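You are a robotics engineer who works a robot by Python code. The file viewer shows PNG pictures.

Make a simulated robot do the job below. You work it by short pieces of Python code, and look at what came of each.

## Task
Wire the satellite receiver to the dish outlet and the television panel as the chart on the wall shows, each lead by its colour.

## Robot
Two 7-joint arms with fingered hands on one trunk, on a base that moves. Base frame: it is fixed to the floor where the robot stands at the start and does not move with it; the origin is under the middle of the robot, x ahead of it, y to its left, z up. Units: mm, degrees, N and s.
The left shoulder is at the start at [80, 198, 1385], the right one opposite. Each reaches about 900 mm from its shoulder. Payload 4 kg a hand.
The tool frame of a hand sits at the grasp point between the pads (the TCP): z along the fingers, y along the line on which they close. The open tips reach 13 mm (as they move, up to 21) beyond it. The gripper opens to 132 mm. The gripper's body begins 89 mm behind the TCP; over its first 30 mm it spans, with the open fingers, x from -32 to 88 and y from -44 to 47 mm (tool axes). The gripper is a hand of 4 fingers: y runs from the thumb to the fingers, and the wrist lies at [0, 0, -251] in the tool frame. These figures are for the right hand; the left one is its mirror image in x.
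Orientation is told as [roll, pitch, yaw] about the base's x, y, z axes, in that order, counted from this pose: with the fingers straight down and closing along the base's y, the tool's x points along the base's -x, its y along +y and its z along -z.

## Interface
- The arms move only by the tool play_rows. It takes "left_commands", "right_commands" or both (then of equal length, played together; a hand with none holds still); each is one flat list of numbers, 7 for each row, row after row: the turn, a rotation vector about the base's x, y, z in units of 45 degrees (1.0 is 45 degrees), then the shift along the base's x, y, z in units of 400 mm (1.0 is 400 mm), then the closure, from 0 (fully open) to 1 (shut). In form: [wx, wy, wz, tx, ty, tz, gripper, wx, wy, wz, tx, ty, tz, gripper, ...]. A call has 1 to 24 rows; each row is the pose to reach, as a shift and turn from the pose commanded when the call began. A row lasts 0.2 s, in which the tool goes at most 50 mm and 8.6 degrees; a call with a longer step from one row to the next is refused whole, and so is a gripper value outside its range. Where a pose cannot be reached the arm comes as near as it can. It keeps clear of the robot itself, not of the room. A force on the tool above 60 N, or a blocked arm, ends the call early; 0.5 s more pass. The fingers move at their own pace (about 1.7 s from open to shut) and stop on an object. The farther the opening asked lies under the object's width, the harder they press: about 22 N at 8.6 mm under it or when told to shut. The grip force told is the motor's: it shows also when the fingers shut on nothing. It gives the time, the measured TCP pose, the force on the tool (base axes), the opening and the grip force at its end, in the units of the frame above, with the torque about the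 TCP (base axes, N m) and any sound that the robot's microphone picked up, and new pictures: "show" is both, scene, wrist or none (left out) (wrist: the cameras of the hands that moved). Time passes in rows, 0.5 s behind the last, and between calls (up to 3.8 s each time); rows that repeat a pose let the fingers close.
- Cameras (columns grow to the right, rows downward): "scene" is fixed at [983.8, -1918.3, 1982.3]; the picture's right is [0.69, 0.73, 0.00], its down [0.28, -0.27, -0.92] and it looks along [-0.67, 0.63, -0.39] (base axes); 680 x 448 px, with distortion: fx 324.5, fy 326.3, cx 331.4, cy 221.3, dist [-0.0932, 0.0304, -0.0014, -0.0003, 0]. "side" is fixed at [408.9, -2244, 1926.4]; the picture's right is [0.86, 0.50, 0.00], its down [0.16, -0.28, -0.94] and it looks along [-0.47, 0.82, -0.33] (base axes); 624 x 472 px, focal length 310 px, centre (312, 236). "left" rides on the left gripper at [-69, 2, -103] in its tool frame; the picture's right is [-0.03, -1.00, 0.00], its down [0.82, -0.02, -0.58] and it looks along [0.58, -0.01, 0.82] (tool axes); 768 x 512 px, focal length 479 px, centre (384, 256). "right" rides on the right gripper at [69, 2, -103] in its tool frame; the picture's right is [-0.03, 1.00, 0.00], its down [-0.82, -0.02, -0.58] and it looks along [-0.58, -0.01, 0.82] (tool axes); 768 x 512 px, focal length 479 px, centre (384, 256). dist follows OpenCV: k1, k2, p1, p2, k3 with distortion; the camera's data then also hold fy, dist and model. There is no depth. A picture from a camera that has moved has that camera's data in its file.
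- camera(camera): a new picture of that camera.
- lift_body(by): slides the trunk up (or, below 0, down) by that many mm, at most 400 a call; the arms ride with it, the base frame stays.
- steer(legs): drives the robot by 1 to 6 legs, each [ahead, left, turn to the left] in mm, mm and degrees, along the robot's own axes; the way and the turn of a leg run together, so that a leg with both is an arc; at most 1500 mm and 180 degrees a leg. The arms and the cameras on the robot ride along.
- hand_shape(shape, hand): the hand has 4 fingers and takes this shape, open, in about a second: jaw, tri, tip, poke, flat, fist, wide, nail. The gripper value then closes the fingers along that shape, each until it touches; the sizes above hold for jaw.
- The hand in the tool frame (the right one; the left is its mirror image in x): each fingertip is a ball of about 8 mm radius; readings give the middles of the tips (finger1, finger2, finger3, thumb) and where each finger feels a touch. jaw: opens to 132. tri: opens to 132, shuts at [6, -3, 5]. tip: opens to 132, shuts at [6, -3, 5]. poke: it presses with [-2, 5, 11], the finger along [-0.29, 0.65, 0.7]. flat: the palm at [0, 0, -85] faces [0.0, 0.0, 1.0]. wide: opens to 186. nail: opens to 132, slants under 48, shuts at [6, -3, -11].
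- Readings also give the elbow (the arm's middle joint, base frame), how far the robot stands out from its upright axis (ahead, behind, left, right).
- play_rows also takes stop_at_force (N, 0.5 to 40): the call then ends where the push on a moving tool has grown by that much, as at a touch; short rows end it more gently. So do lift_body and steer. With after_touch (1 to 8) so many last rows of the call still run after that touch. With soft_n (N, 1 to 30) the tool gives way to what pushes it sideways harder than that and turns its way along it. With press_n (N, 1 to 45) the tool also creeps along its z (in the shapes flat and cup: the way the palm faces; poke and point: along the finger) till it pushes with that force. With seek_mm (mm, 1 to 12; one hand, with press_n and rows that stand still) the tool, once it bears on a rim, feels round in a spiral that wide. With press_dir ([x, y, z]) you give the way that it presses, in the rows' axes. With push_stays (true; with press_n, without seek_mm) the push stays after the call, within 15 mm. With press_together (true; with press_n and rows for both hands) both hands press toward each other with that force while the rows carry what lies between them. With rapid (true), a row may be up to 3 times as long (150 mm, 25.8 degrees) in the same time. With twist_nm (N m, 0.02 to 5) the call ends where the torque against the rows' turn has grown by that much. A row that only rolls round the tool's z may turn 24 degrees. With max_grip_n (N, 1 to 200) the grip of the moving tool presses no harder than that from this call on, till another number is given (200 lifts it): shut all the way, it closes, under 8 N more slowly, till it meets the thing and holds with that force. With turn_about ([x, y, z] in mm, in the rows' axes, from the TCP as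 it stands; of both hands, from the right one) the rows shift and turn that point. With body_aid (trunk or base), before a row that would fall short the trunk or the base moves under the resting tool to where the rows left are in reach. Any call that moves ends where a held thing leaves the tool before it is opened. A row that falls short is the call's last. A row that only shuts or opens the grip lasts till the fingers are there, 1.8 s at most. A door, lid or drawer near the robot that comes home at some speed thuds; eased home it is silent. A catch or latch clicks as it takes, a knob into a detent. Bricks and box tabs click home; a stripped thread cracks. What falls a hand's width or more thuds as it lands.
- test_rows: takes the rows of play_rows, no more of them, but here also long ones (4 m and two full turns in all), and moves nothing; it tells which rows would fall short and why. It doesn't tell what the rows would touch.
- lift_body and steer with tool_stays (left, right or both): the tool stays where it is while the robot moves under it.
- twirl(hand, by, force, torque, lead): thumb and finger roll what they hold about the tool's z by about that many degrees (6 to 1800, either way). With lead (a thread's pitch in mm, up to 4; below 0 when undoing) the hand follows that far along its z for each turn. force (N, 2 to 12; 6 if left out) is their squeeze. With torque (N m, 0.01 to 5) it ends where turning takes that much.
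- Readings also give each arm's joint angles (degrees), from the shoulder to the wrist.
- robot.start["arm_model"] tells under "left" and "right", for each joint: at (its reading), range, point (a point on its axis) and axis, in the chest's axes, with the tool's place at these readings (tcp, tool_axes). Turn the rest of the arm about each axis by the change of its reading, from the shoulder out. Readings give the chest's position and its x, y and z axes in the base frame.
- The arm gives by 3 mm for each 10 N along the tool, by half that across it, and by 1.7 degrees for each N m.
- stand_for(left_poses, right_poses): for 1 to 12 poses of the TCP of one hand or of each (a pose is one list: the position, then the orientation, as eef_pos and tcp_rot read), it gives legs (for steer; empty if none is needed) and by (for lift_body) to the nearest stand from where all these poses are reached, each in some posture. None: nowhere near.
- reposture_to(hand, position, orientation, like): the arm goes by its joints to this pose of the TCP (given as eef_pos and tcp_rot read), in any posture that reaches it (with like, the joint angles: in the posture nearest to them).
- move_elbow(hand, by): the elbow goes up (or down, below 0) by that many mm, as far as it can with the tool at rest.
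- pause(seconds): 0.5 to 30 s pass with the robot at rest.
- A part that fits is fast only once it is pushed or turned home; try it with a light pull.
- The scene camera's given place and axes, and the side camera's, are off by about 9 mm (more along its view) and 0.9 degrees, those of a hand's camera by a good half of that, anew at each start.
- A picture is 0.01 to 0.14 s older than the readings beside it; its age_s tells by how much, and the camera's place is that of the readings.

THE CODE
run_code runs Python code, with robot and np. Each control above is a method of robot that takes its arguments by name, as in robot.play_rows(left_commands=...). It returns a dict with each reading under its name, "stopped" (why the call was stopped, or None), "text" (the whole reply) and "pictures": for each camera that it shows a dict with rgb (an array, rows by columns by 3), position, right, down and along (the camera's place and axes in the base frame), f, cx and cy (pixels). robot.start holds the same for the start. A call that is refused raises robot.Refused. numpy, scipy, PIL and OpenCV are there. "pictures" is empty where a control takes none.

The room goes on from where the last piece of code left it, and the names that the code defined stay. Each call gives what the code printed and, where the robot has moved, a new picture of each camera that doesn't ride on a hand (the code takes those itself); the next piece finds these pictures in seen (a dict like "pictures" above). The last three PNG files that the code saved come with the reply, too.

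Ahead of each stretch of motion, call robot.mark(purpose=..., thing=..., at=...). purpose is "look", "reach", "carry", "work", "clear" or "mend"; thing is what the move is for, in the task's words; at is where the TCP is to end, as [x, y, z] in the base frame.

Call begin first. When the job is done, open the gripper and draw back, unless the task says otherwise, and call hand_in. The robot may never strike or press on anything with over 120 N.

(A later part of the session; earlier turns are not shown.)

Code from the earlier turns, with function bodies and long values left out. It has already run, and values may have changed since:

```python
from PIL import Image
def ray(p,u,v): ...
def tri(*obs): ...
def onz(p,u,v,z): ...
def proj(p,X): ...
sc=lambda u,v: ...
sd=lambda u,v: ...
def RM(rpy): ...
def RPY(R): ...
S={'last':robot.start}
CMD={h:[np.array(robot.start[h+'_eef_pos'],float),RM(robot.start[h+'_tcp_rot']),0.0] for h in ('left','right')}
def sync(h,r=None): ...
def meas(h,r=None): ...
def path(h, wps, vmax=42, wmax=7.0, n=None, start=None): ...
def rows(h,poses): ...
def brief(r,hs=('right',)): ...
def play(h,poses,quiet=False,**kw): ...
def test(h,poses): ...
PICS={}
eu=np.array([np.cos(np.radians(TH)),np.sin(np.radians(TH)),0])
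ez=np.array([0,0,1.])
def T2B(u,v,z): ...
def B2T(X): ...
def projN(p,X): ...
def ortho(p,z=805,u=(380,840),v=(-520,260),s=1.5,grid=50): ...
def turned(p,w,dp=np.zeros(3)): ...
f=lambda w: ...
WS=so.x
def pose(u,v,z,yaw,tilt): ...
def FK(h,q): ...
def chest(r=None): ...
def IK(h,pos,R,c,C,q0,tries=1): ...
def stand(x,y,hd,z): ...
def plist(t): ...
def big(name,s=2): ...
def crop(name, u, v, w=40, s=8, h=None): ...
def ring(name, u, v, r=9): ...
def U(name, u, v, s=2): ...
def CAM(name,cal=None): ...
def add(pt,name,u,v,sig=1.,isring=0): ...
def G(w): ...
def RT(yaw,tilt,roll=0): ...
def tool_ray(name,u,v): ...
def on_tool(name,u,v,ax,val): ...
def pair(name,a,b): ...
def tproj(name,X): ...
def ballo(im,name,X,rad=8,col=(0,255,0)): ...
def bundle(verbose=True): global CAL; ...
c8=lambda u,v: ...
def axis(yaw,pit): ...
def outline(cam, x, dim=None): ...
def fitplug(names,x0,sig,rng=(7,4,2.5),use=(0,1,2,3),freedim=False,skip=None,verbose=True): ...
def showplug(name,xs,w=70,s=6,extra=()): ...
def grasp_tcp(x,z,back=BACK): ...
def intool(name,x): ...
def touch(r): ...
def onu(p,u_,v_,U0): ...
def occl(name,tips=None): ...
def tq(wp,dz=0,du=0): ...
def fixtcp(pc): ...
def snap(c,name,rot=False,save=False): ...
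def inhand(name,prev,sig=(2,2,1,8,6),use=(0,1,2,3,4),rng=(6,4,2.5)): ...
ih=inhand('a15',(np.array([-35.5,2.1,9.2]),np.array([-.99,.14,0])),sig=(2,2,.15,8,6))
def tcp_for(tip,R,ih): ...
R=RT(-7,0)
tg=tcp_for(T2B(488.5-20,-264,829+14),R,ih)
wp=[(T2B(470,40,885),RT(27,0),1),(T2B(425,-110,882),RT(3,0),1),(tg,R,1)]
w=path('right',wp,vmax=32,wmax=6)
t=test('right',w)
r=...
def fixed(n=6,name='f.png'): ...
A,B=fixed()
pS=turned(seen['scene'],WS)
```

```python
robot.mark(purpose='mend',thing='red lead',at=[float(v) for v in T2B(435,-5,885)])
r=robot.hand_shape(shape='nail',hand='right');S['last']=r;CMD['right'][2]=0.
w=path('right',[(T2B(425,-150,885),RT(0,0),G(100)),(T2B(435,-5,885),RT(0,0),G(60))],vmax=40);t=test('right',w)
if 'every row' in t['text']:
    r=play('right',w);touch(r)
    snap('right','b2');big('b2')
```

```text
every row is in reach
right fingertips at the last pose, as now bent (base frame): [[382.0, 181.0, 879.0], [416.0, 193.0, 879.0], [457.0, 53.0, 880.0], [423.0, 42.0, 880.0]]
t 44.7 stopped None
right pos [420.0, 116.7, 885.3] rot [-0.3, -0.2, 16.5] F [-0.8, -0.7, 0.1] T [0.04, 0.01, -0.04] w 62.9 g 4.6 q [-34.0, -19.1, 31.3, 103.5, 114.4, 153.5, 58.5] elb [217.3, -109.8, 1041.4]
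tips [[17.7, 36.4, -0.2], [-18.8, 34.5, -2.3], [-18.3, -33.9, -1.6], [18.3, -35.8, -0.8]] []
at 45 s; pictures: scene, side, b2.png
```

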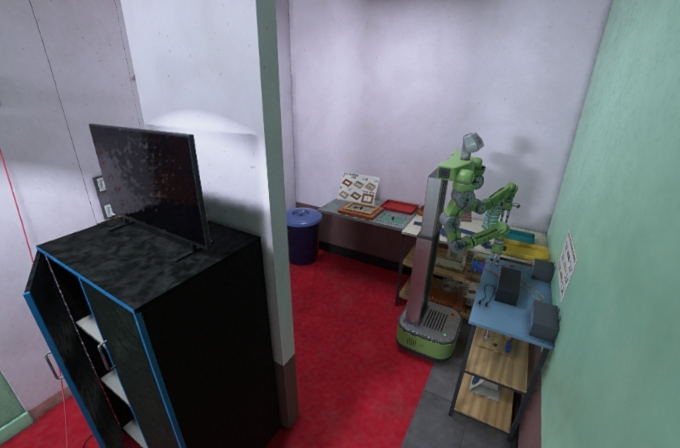

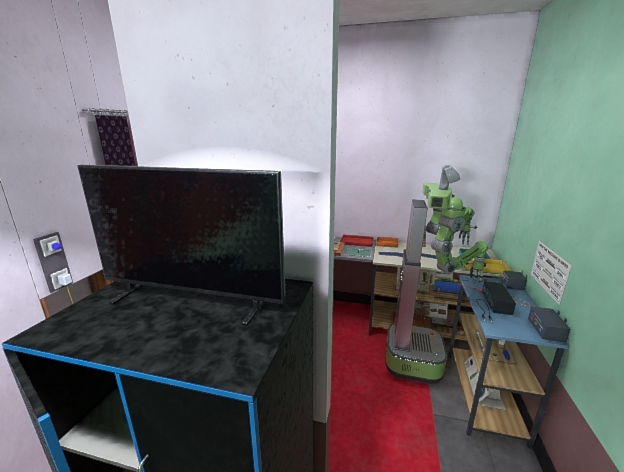

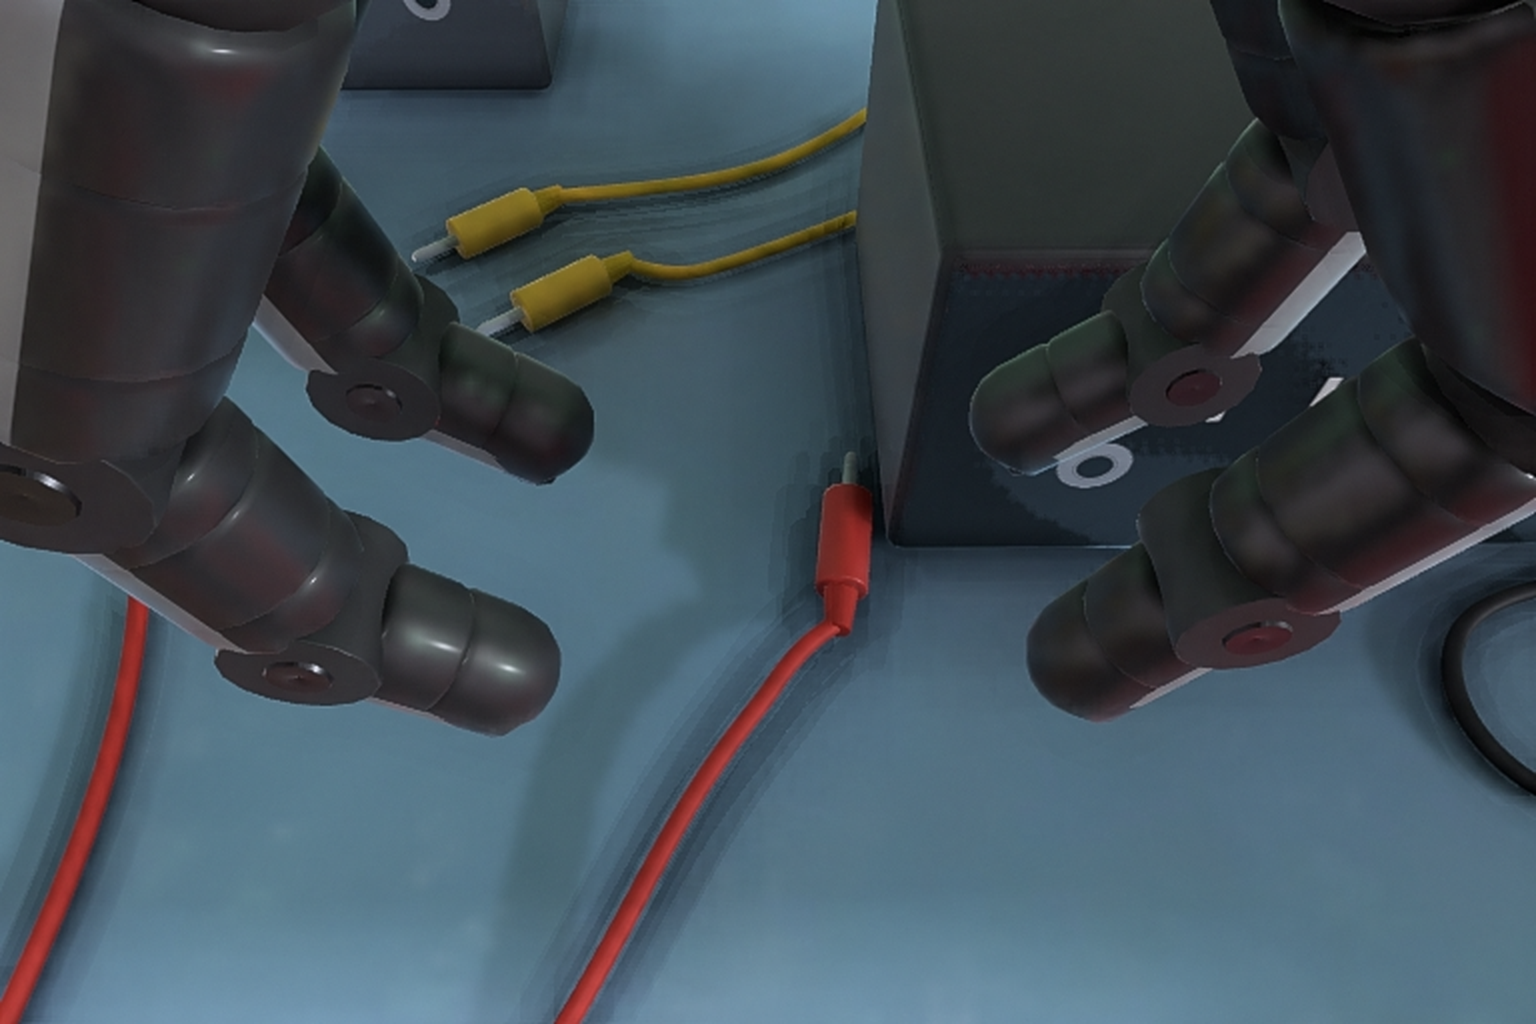

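```python
add('recFL','b2',943,251);add('recFLb','b2',889,545);add('recFLb','a2',540,912);add('rD','b2',1094,465,isring=22);add('oBR','b2',551,88);add('y1tip','b2',412,260)
bundle(['rS','rD','recFR','recFL','recFLb','oD','tvS'])
f0=B2T(onz(*U('b2',849,497),807));print(f0)
x=fitplug(['b2'],[f0[0],f0[1],806.8,-4,0],[3,3,.2,5,.3],use=(0,1,2,3,4));xd=x
print('relief end',B2T(onz(*U('b2',838,628),806.8)),'cable',[B2T(onz(*U('b2',*q),803)) for q in [(790,665),(740,735),(680,820),(570,1015),(137,605),(100,800),(10,1015)]])
print('face bottom',[B2T(onz(*U('b2',*q),801)) for q in [(905,546),(1100,547)]],[B2T(onz(*U('b1',*q),801)) for q in [(5,490),(240,467),(540,437)]])
Image.fromarray(showplug('b2',[x],w=60,s=7)).save('z.png')
```

```text
rD b2 1097.4 457.7 [25.6 51.9]
CAL [1.53, 3.0, -2.5, 0.02, 0.09, -0.06] sd [0.44, 0.35, 0.45, 0.11, 0.15, 0.12] rms 0.47
tvS [ 684.5 -374.2  830.4]
oD [680.8 161.5 835.5]
recFL [488.8 -33.4 887.6]
recFR [ 490.1 -311.7  884. ]
rD [485.9 -72.3 836.7]
rS [ 487.8 -262.4  830.2]
recFLb [488.6 -33.5 802. ]
[499.5 -24.8 807. ]
plug [499.2 -24.5 806.8  -7.3  -0.1] tip [513.  -26.3 806.7] rms 0.82 
relief end [464.6 -19.9 806.8] cable [array([457.9,  -9.4, 803. ]), array([442.2,   1.5, 803. ]), array([425. ,  13.2, 803. ]), array([391.4,  31.3, 803. ]), array([475.5, 135.9, 803. ]), array([431.3, 127.3, 803. ]), array([393.5, 128.6, 803. ])]
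face bottom [array([489.3, -37.8, 801. ]), array([488.1, -83.9, 801. ])] [array([ 486.7, -112.2,  801. ]), array([ 486.3, -158.2,  801. ]), array([ 485.9, -219.4,  801. ])]
at 45 s; pictures: z.png
```

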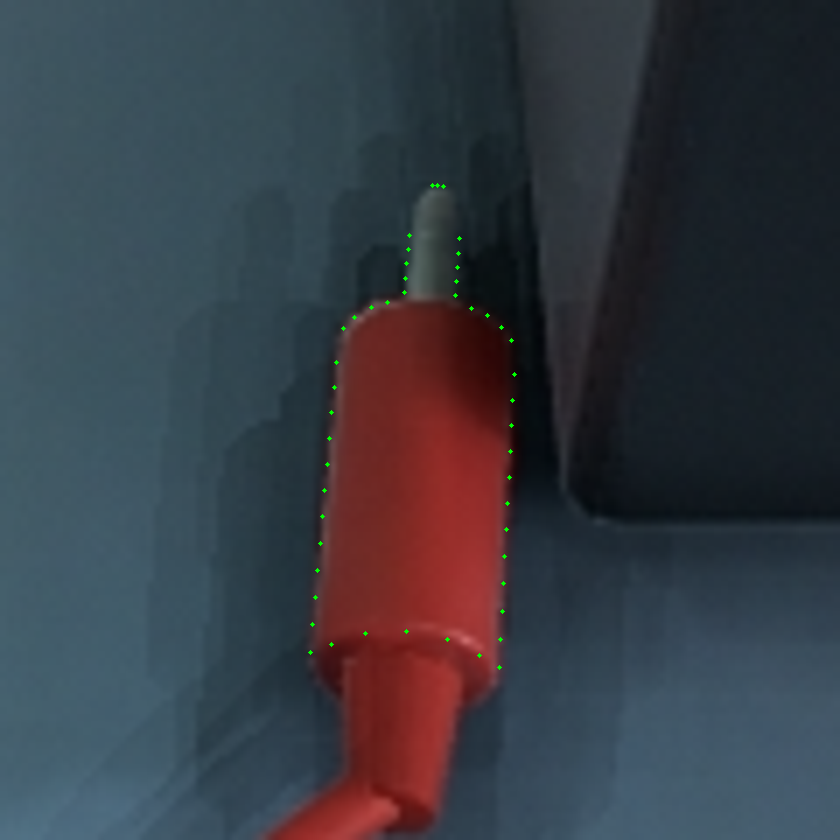

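```python
def grasp2(x,z,back,yaw=None,side=0):
    R=RT(x[3] if yaw is None else yaw,0);p=T2B(*x[:3])-axis(x[3],0)*back;p[2]=z
    return p-R@np.array([-18,-side,0]),R
tg,R=grasp2(xd,818,22.5,-12);print(B2T(tg))
w=path('right',[(tg+ez*35-eu*8,R,G(30)),(tg,R,G(22))],vmax=18)
r=play('right',w,stop_at_force=4) if False else play('right',w);touch(r)
snap('right','b3');big('b3')
x=fitplug(['b3'],xd,[3,3,.2,5,.3],use=(0,1,2,3,4));print(intool('b3',x))
```

```text
[459.2 -17.9 818. ]
t 46.6 stopped None
right pos [447.4, 112.9, 817.2] rot [-0.2, -0.1, 4.5] F [0.3, -0.4, 0.2] T [0.02, 0.02, -0.01] w 22.6 g 0.0 q [-29.4, -10.4, 14.8, 101.2, 130.8, 132.5, 82.2] elb [219.2, -106.4, 1026.5]
tips [[18.7, 18.5, -11.3], [-17.8, 17.8, -9.9], [-18.1, -18.0, -10.9], [17.5, -19.8, -10.9]] []
plug [498.1 -22.8 806.5  -7.5  -0.2] tip [512.  -24.6 806.4] rms 1.17 
(array([-36.6,   3. ,   9.6]), array([-1. ,  0.1,  0. ]))
at 47 s; pictures: scene, side, b3.png
```

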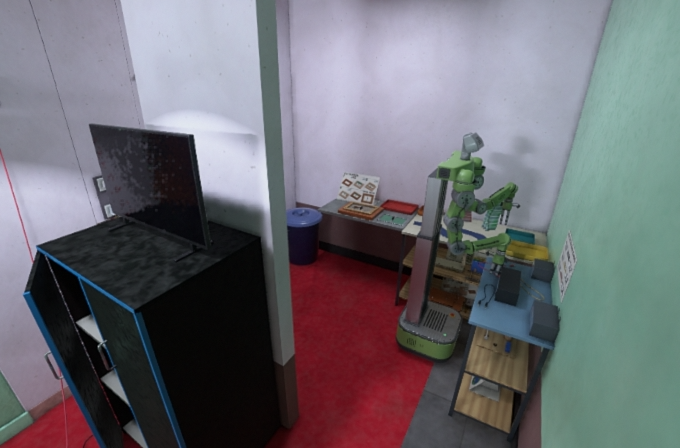

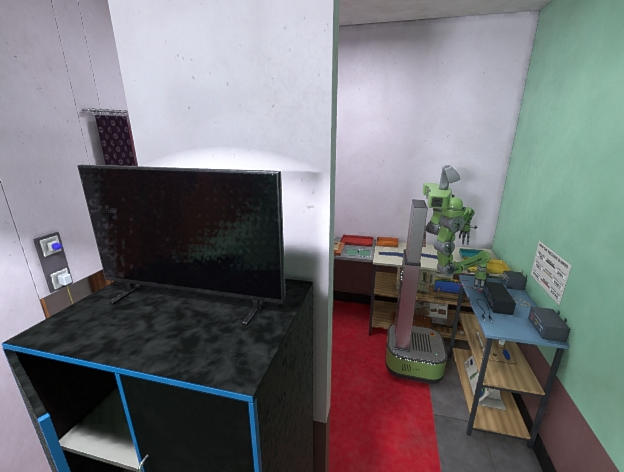

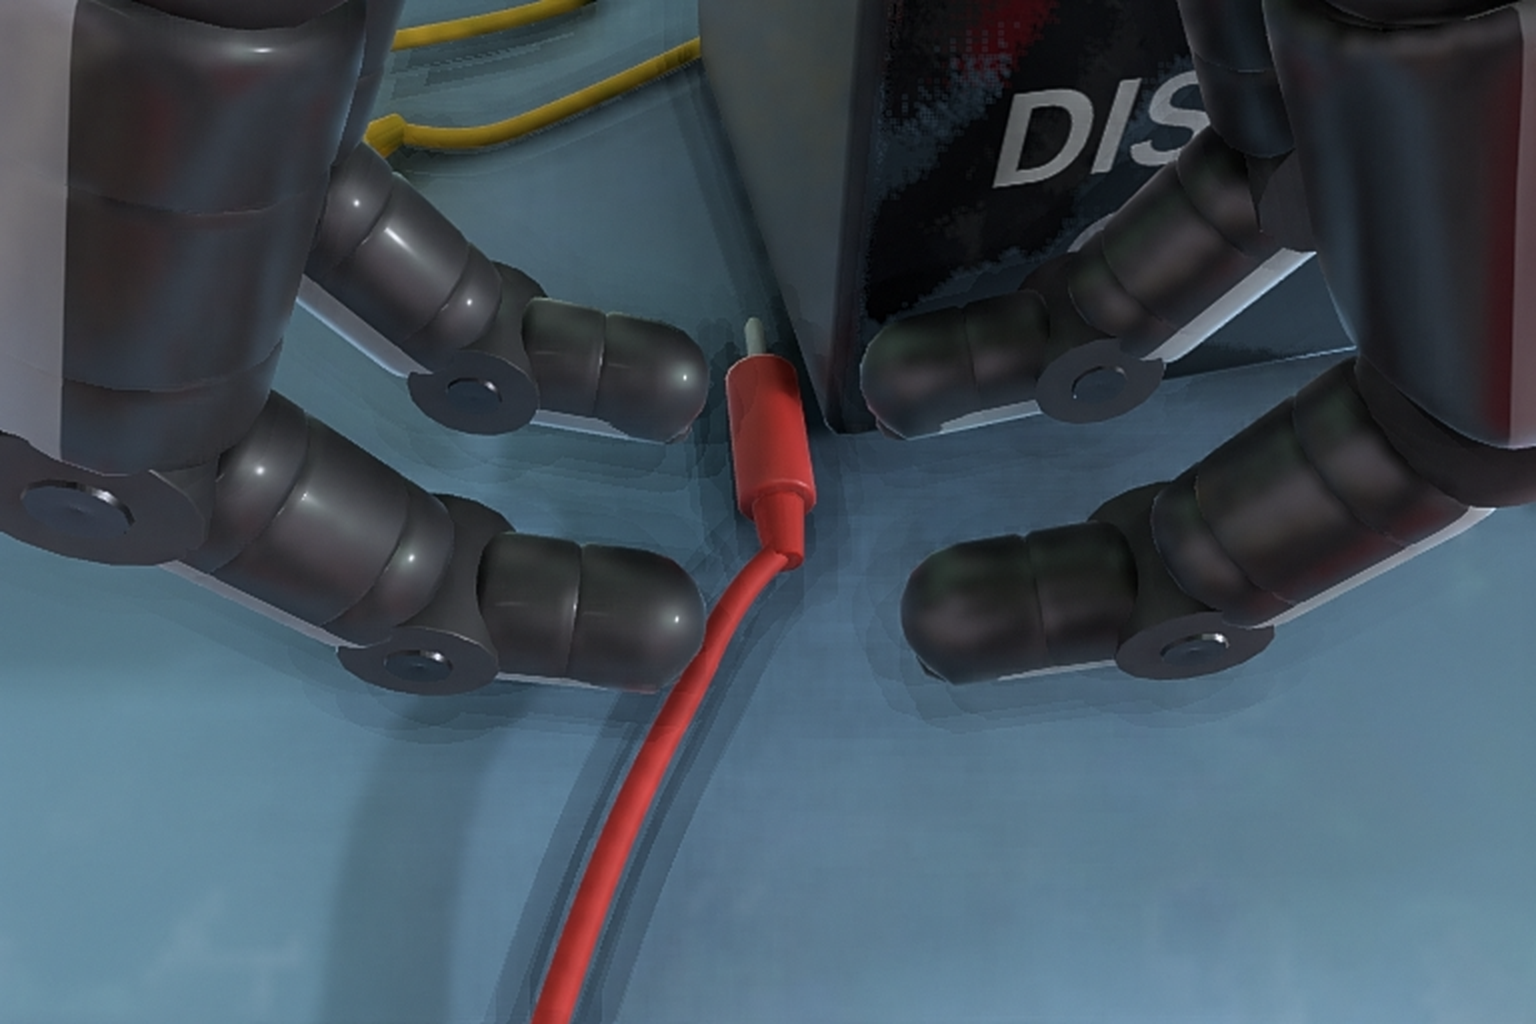

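```python
print('corner',on_tool('b3',835,432,2,15.8),'face',on_tool('b3',1350,347,2,15.8),'cable',on_tool('b3',672,715,2,13.8))
sync('right');p,R,_=CMD['right']
q=p+R@np.array([2.2,2.5,0]);g=G(26)
zs=[812,806,803,801.5,800.5,799.5,798.5,797.5,796.5,795.5,794.5]
r=play('right',[(np.r_[q[:2],z],R,g) for z in zs],stop_at_force=3);touch(r)
snap('right','b4');big('b4')
```

```text
corner [-30.4  -9.1  15.8] face [ -47.8 -101.7   15.8] cable [19.7 16.  13.8]
t 49.6 stopped stopped in row 11 (right hand): the force on the tool changed by as much as was asked; the commanded pose now lies on the row's line, as far along as the tool got
right pos [443.2, 114.0, 797.4] rot [-0.1, -0.2, 4.5] F [0.7, -0.1, 0.9] T [0.0, 0.02, -0.02] w 25.7 g 0.1 q [-30.1, -9.6, 12.1, 99.7, 134.5, 126.7, 86.7] elb [214.8, -111.2, 1023.3]
tips [[17.8, 21.1, -10.5], [-18.2, 21.6, -11.2], [-17.8, -21.3, -11.0], [17.3, -20.6, -10.9]] []
at 50 s; pictures: scene, side, b4.png
```

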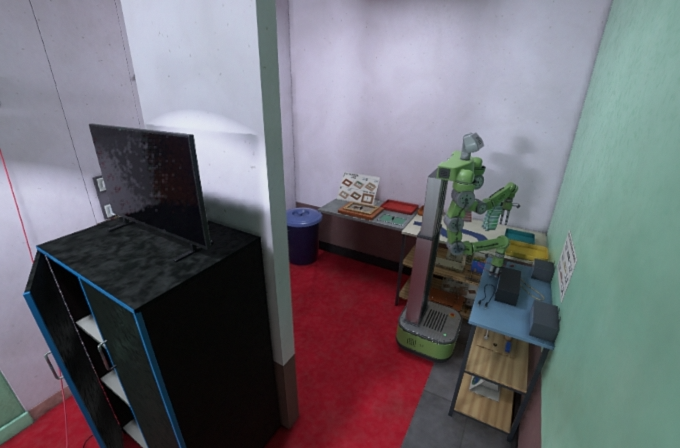

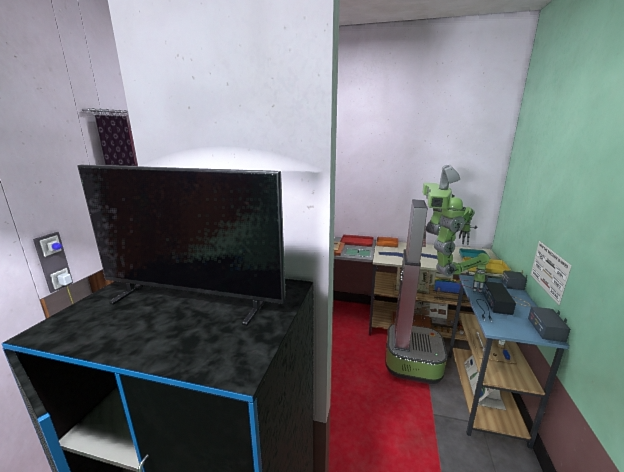

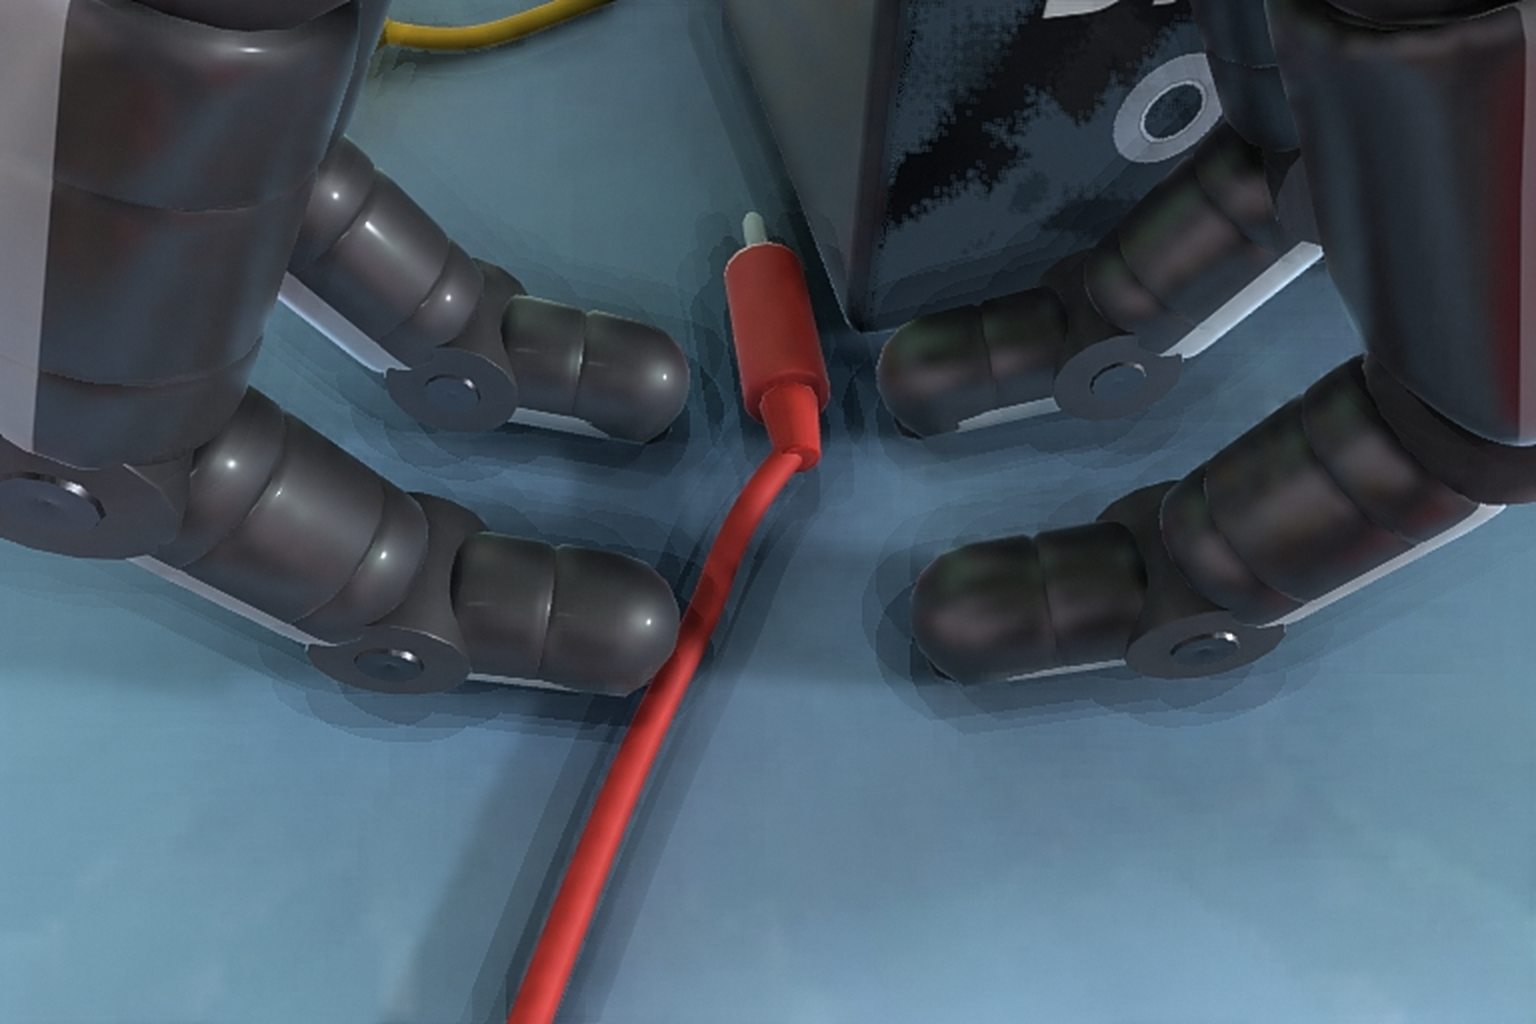

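```python
x=fitplug(['b4'],x,[3,3,.2,5,.3],use=(0,1,2,3,4));print(intool('b4',x))
p,R,_=CMD['right']
r=play('right',[(p,R,G(26))]+[(p,R,1.0)]*7,press_n=3,max_grip_n=6);touch(r);sync('right')
snap('right','b5');big('b5')
crop('b5',387,180,75,6).save('z.png')
```

```text
plug [496.9 -21.7 806.1  -5.5  -0.2] tip [510.8 -23.1 806. ] rms 0.87 
(array([-39.5,   2.5,  -9.8]), array([-1. ,  0.1,  0. ]))
t 52.3 stopped None
right pos [443.1, 114.2, 797.2] rot [-0.1, -0.2, 4.5] F [-0.2, -0.6, 2.1] T [0.0, 0.01, 0.02] w 2.6 g 4.8 q [-30.1, -9.5, 12.1, 99.6, 134.5, 126.7, 86.7] elb [219.2, -110.3, 1022.9]
tips [[17.7, 5.9, -11.0], [-18.0, 12.2, -10.6], [-17.8, -12.5, -11.2], [18.1, -8.3, -11.3]] ['left_mean force: [-0.18, 0.15, -0.01]', 'right_mean force: [0.06, 0.02, 2.7]', 'right_touch: [[18.2, 6.7, -2.5], [-20.8, 5.8, -10.0], [-18.8, -7.4, -9.6], [19.1, -8.3, -3.1]]']
at 52 s; pictures: scene, side, b5.png, z.png
```

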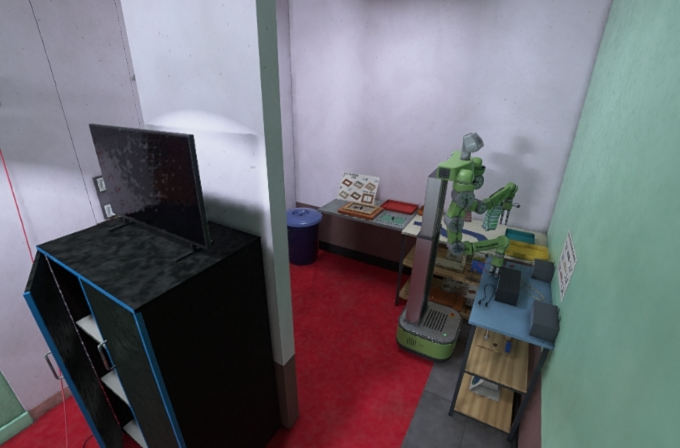

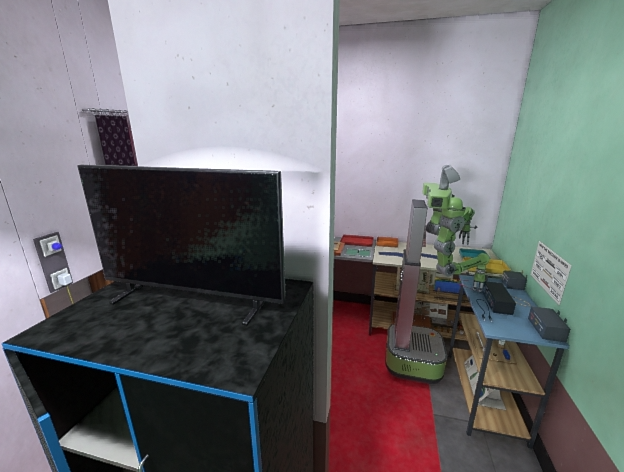

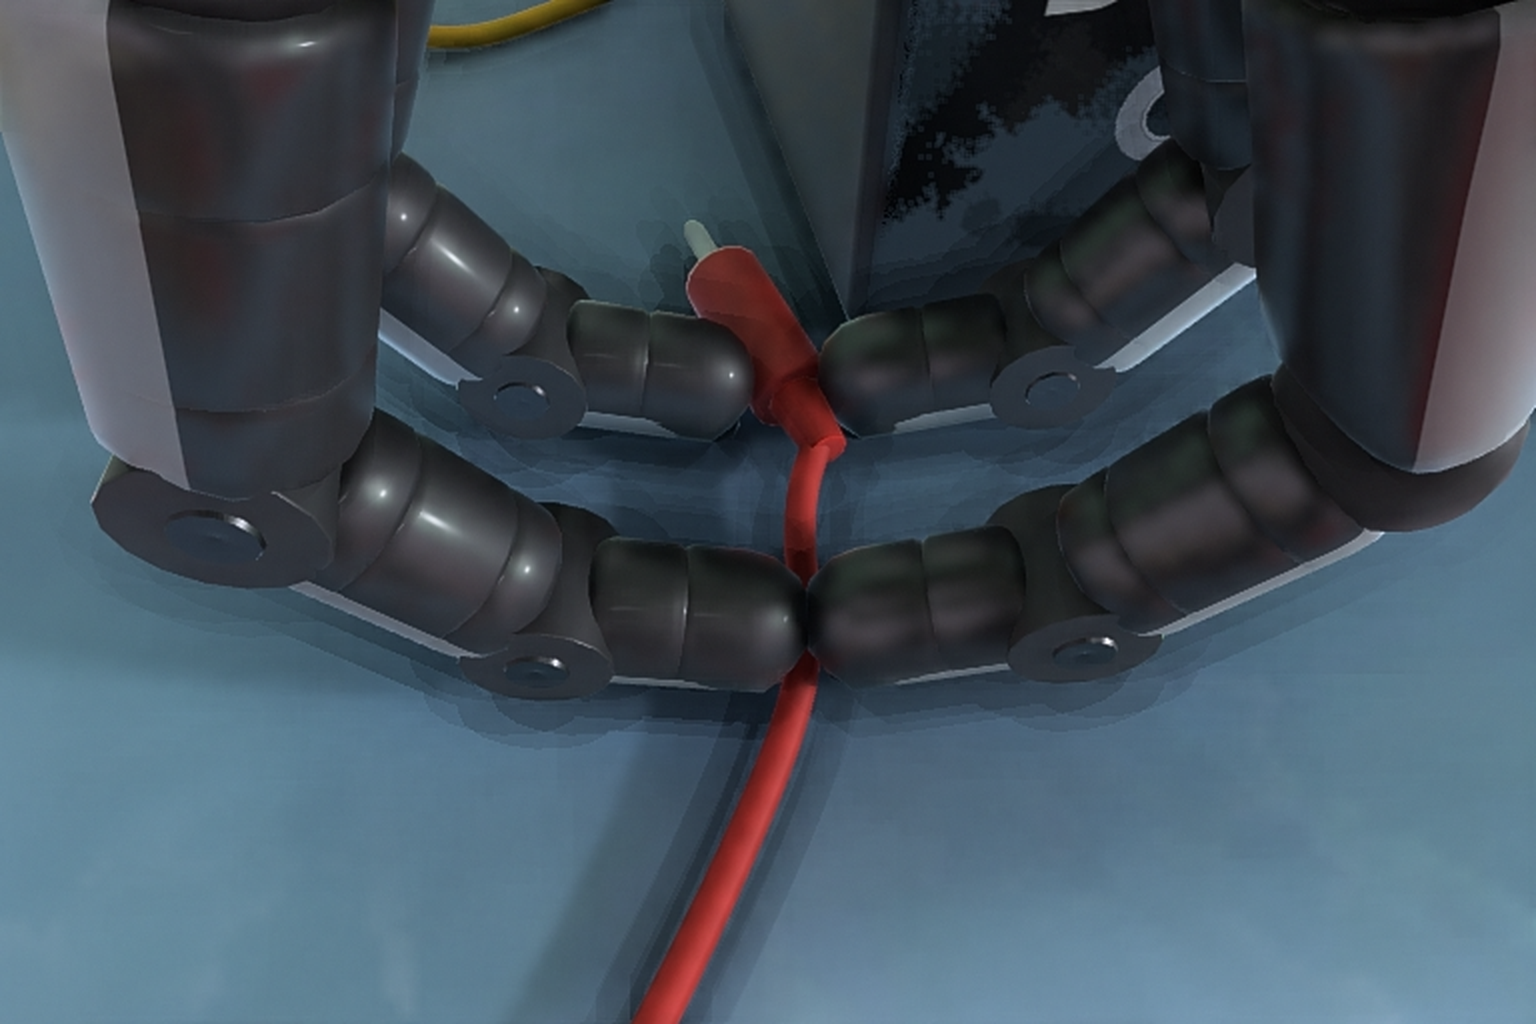

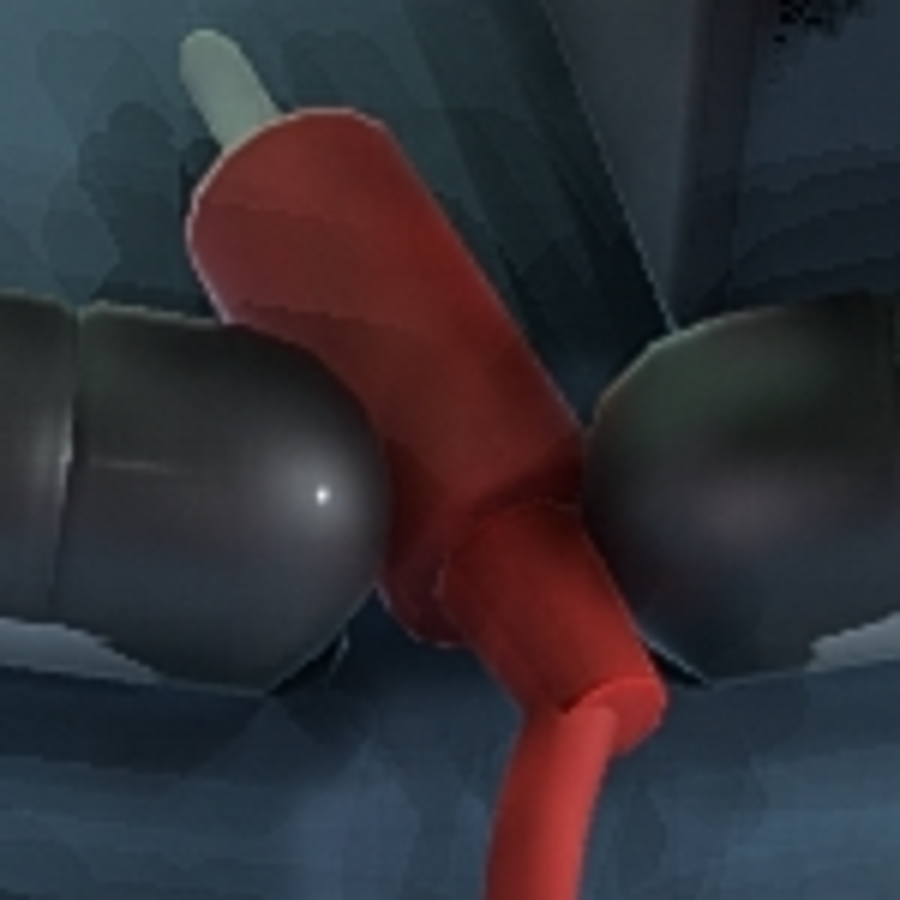

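```python
def pinch_pose(u,v,z,yaw,lean=0,pt=(-18,0,-11)):
    R=RT(yaw,-lean);return T2B(u,v,z)-R@np.array(pt,float),R
p,R,_=CMD['right'];pc=B2T(p+R@np.array([-18,0,-11.]));print(pc)
tg,R2=pinch_pose(455,-8,pc[2]+1,-25)
w=path('right',[(tg,R2,1.)],n=6)
w+=[(tg,R2,G(25))]
r=play('right',w);touch(r);sync('right')
snap('right','b6');big('b6')
f0=B2T(onz(*U('b6',722,275),806.5));print(f0)
x=fitplug(['b6'],[f0[0],f0[1],806.5,0,0],[4,4,.2,8,.3],rng=(12,7,4,2.5),use=(0,1,2,3,4));print(intool('b6',x))
Image.fromarray(showplug('b6',[x],w=70,s=6)).save('z.png')
```

```text
[474.9 -19.2 808.3]
t 54.7 stopped None
right pos [422.2, 123.1, 798.2] rot [-0.3, 0.1, -8.3] F [0.8, 0.6, 0.1] T [-0.02, 0.0, 0.04] w 24.8 g 0.1 q [-34.1, -10.3, 11.2, 101.4, 134.1, 127.3, 103.2] elb [209.7, -117.9, 1022.1]
tips [[17.7, 20.5, -11.3], [-17.5, 20.3, -10.2], [-18.2, -20.6, -11.4], [17.3, -20.7, -9.5]] []
[479.4  -8.6 806.5]
plug [477.5 -10.  806.6  -2.5   1.6] tip [491.5 -10.6 806.9] rms 1.52 
(array([-39. ,   6.7,  -9.6]), array([-0.9,  0.4, -0. ]))
at 55 s; pictures: scene, side, b6.png, z.png
```

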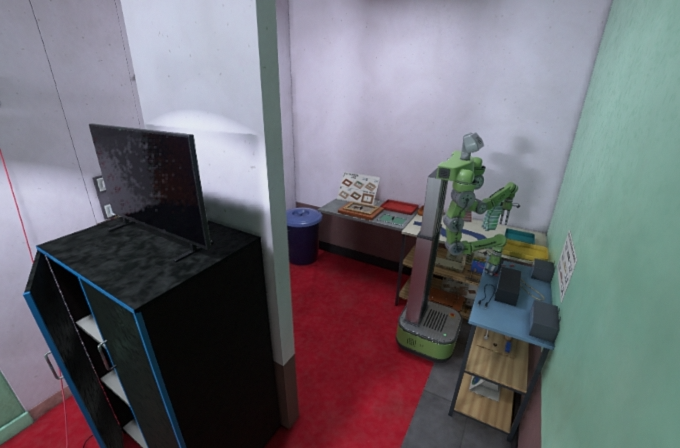

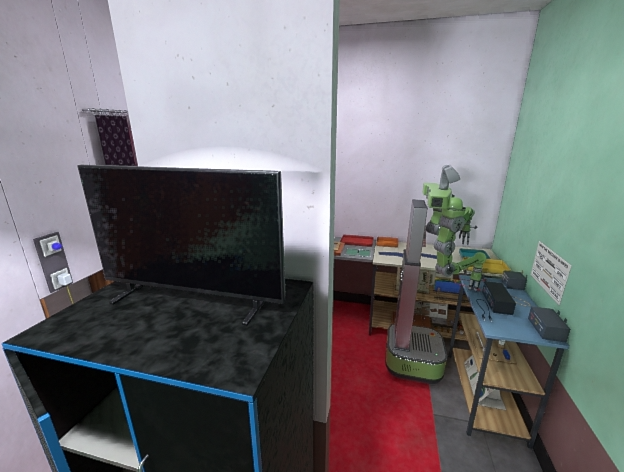

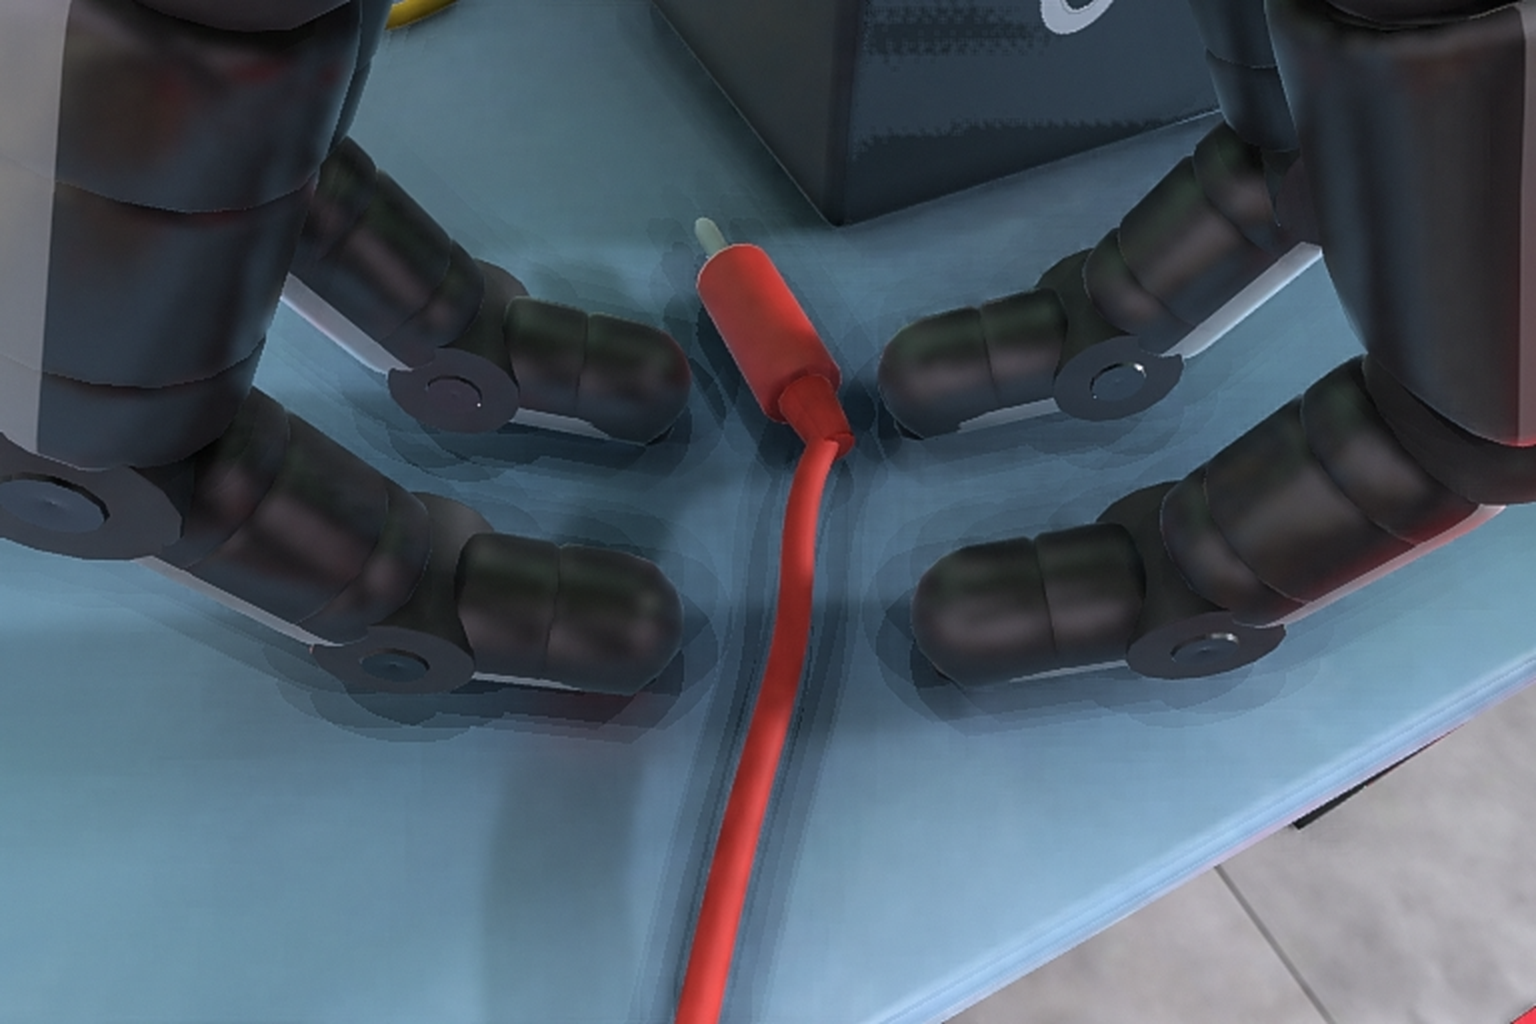

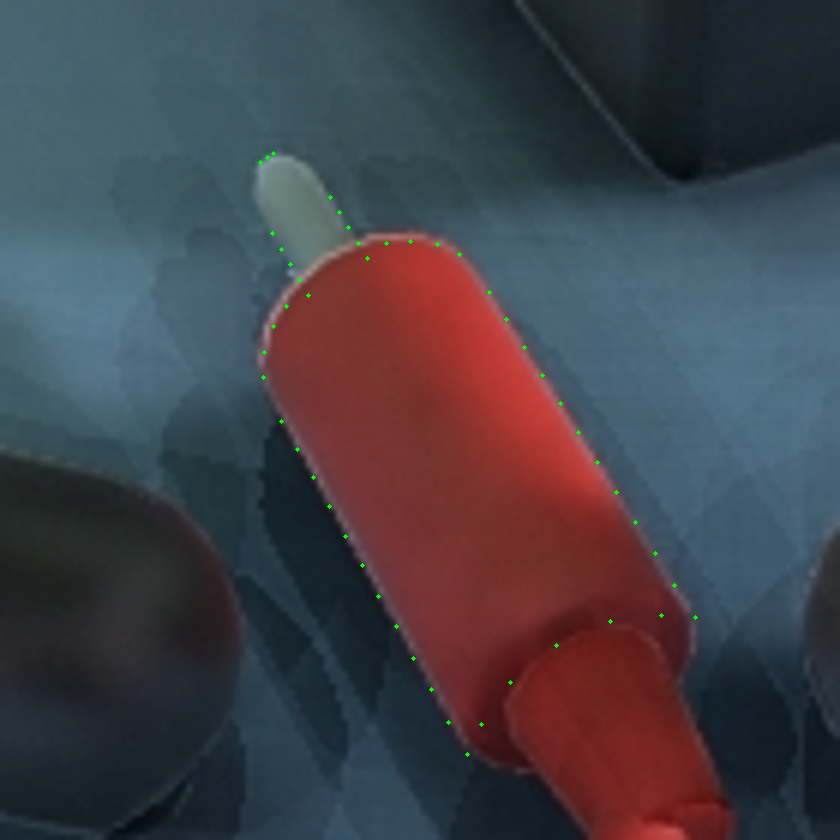

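```python
def toolgoal(name,x,back,z,side=0,dyaw=0):
    # target for the TCP, corrected so that it is relative to the pose of that picture
    pc=T2B(*x[:3])-axis(x[3],0)*back;R=RT(x[3]+dyaw,0)
    t=pc-R@np.array([-18,-side,0]);t[2]=z;return t,R
CMD['right'][0],CMD['right'][1]=PICS['b6']['tcp']
z0=CMD['right'][0][2];print(z0)
tg,R=toolgoal('b6',x,16.5,z0+.3,side=1.0)
robot.mark(purpose='reach',thing='red lead',at=[float(v) for v in tg])
w=path('right',[(tg,R,G(24))],n=6)
r=play('right',w)
p,R,_=CMD['right']
r=play('right',[(p-ez*.8,R,G(24))]*2+[(p-ez*.8,R,G(7))]*5,press_n=3,max_grip_n=6);touch(r);sync('right')
snap('right','b7');big('b7')
```

```text
796.9757071331729
t 56.6 stopped None
right pos [427.8, 118.0, 799.4] rot [0.3, 0.2, 13.6] F [0.3, 0.1, 0.5] T [0.01, -0.01, -0.02] w 24.5 g 0.1 q [-32.1, -11.6, 13.0, 100.8, 135.0, 126.8, 79.7] elb [208.4, -118.8, 1026.3]
t 58.7 stopped stopped in row 7 (right hand): the held thing left the tool; the commanded pose is now the measured one
right pos [428.8, 116.7, 797.2] rot [0.3, 0.2, 13.5] F [-0.4, -0.1, 1.1] T [0.0, -0.01, -0.03] w 6.4 g 5.8 q [-32.1, -11.6, 12.9, 100.7, 135.1, 126.5, 79.9] elb [208.4, -118.8, 1026.3]
tips [[18.3, 7.6, -12.3], [-18.6, 12.3, -11.1], [-17.9, -11.9, -10.9], [19.0, -9.9, -12.1]] ['left_mean force: [0.02, 0.16, 0.02]', 'right_mean force: [0.11, -0.33, 2.66]', 'right_touch: [-, [-19.6, 6.4, -9.1], [-16.6, -8.1, -8.8], -]']
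at 59 s; pictures: scene, side, b7.png
```

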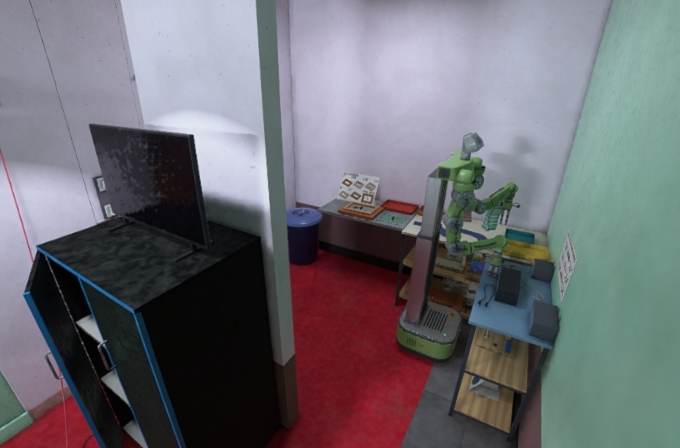

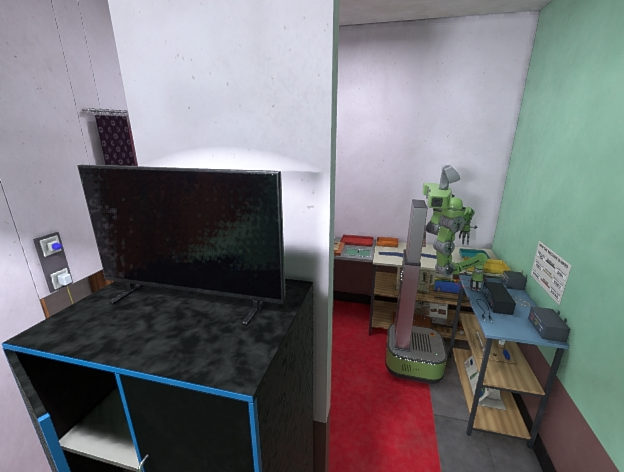

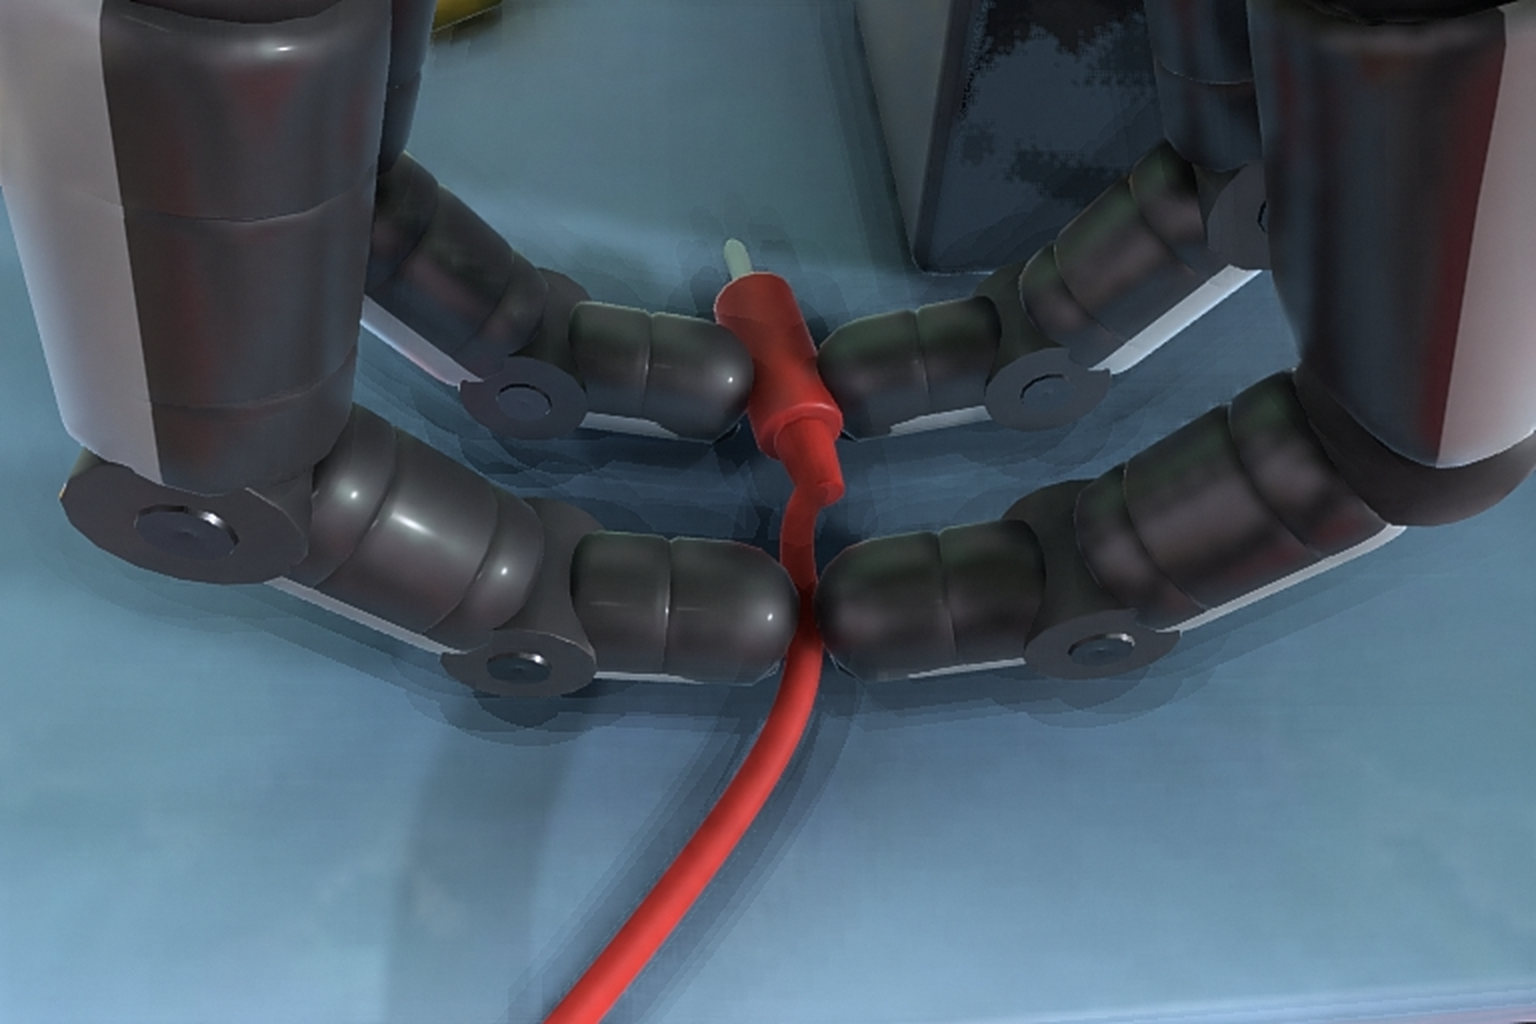

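```python
def ihvec(yaw,pit=0): return np.array([-np.cos(np.radians(yaw))*np.cos(np.radians(pit)),np.sin(np.radians(yaw))*np.cos(np.radians(pit)),-np.sin(np.radians(pit))])
ih=inhand('b7',(np.array([-34,4.5,-9.]),ihvec(15)),sig=(2,2,.15,8,.5),rng=(9,6,4,2.5))
Fh,ah=ih;yh=np.degrees(np.arctan2(ah[1],-ah[0]))
CMD['right'][0],CMD['right'][1]=PICS['b7']['tcp']
p,R,g=CMD['right'];pc=B2T(p+R@np.array([-18,0,-11.]));print(pc)
robot.mark(purpose='mend',thing='red lead',at=[float(v) for v in T2B(434,-5,800)])
tg,R2=pinch_pose(453,-6,pc[2]+.8,-5-yh)
Fn=tg+R2@Fh;xn=np.r_[B2T(Fn),-5,0];print(xn)
pn=B2T(Fn-axis(-5,0)*18.5)
tg3,R3=pinch_pose(pn[0],pn[1],pc[2]+1.6,-5,9)
w=path('right',[(tg,R2,g)],n=4)+[(tg,R2,G(22))]
w+=path('right',[(tg3,R3,G(22))],n=5,start=w[-1])
r=play('right',w);touch(r)
snap('right','b8');big('b8')
x=fitplug(['b8'],[xn[0],xn[1],806.3,-5,0],[4,4,.3,8,.3],rng=(12,7,4,2.5),use=(0,1,2,3,4));F,a=intool('b8',x);print(F,np.round(a,3).tolist())
```

```text
plug [478.6  -6.4 806.9  10.7   0.8] tip [492.4  -3.8 807.1] rms 0.94 
in hand F [-33.8   3.9  -9. ] yaw 13.6 pitch up 1.0 tip [-47.4   7.2  -9.3] at pinch [-18.    0.1  -8.7]
[462.7  -9.5 808.9]
[469.2  -7.4 807.7  -5.    0. ]
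t 61.9 stopped None
right pos [413.8, 118.6, 801.4] rot [0.0, 8.8, 11.2] F [-0.6, 0.2, -0.3] T [0.02, -0.02, -0.01] w 22.0 g 0.1 q [-30.3, -8.9, 15.5, 95.2, 131.9, 138.8, 73.4] elb [223.8, -100.5, 1028.3]
tips [[18.3, 19.0, -11.2], [-17.9, 19.4, -11.2], [-17.9, -19.6, -11.3], [17.5, -19.7, -10.7]] []
plug [469.3  -7.3 805.6  -4.1  -0. ] tip [483.3  -8.3 805.6] rms 1.01 
[-36.8  -0.3 -10.4] [-0.988, 0.017, -0.154]
at 62 s; pictures: scene, side, b8.png
```

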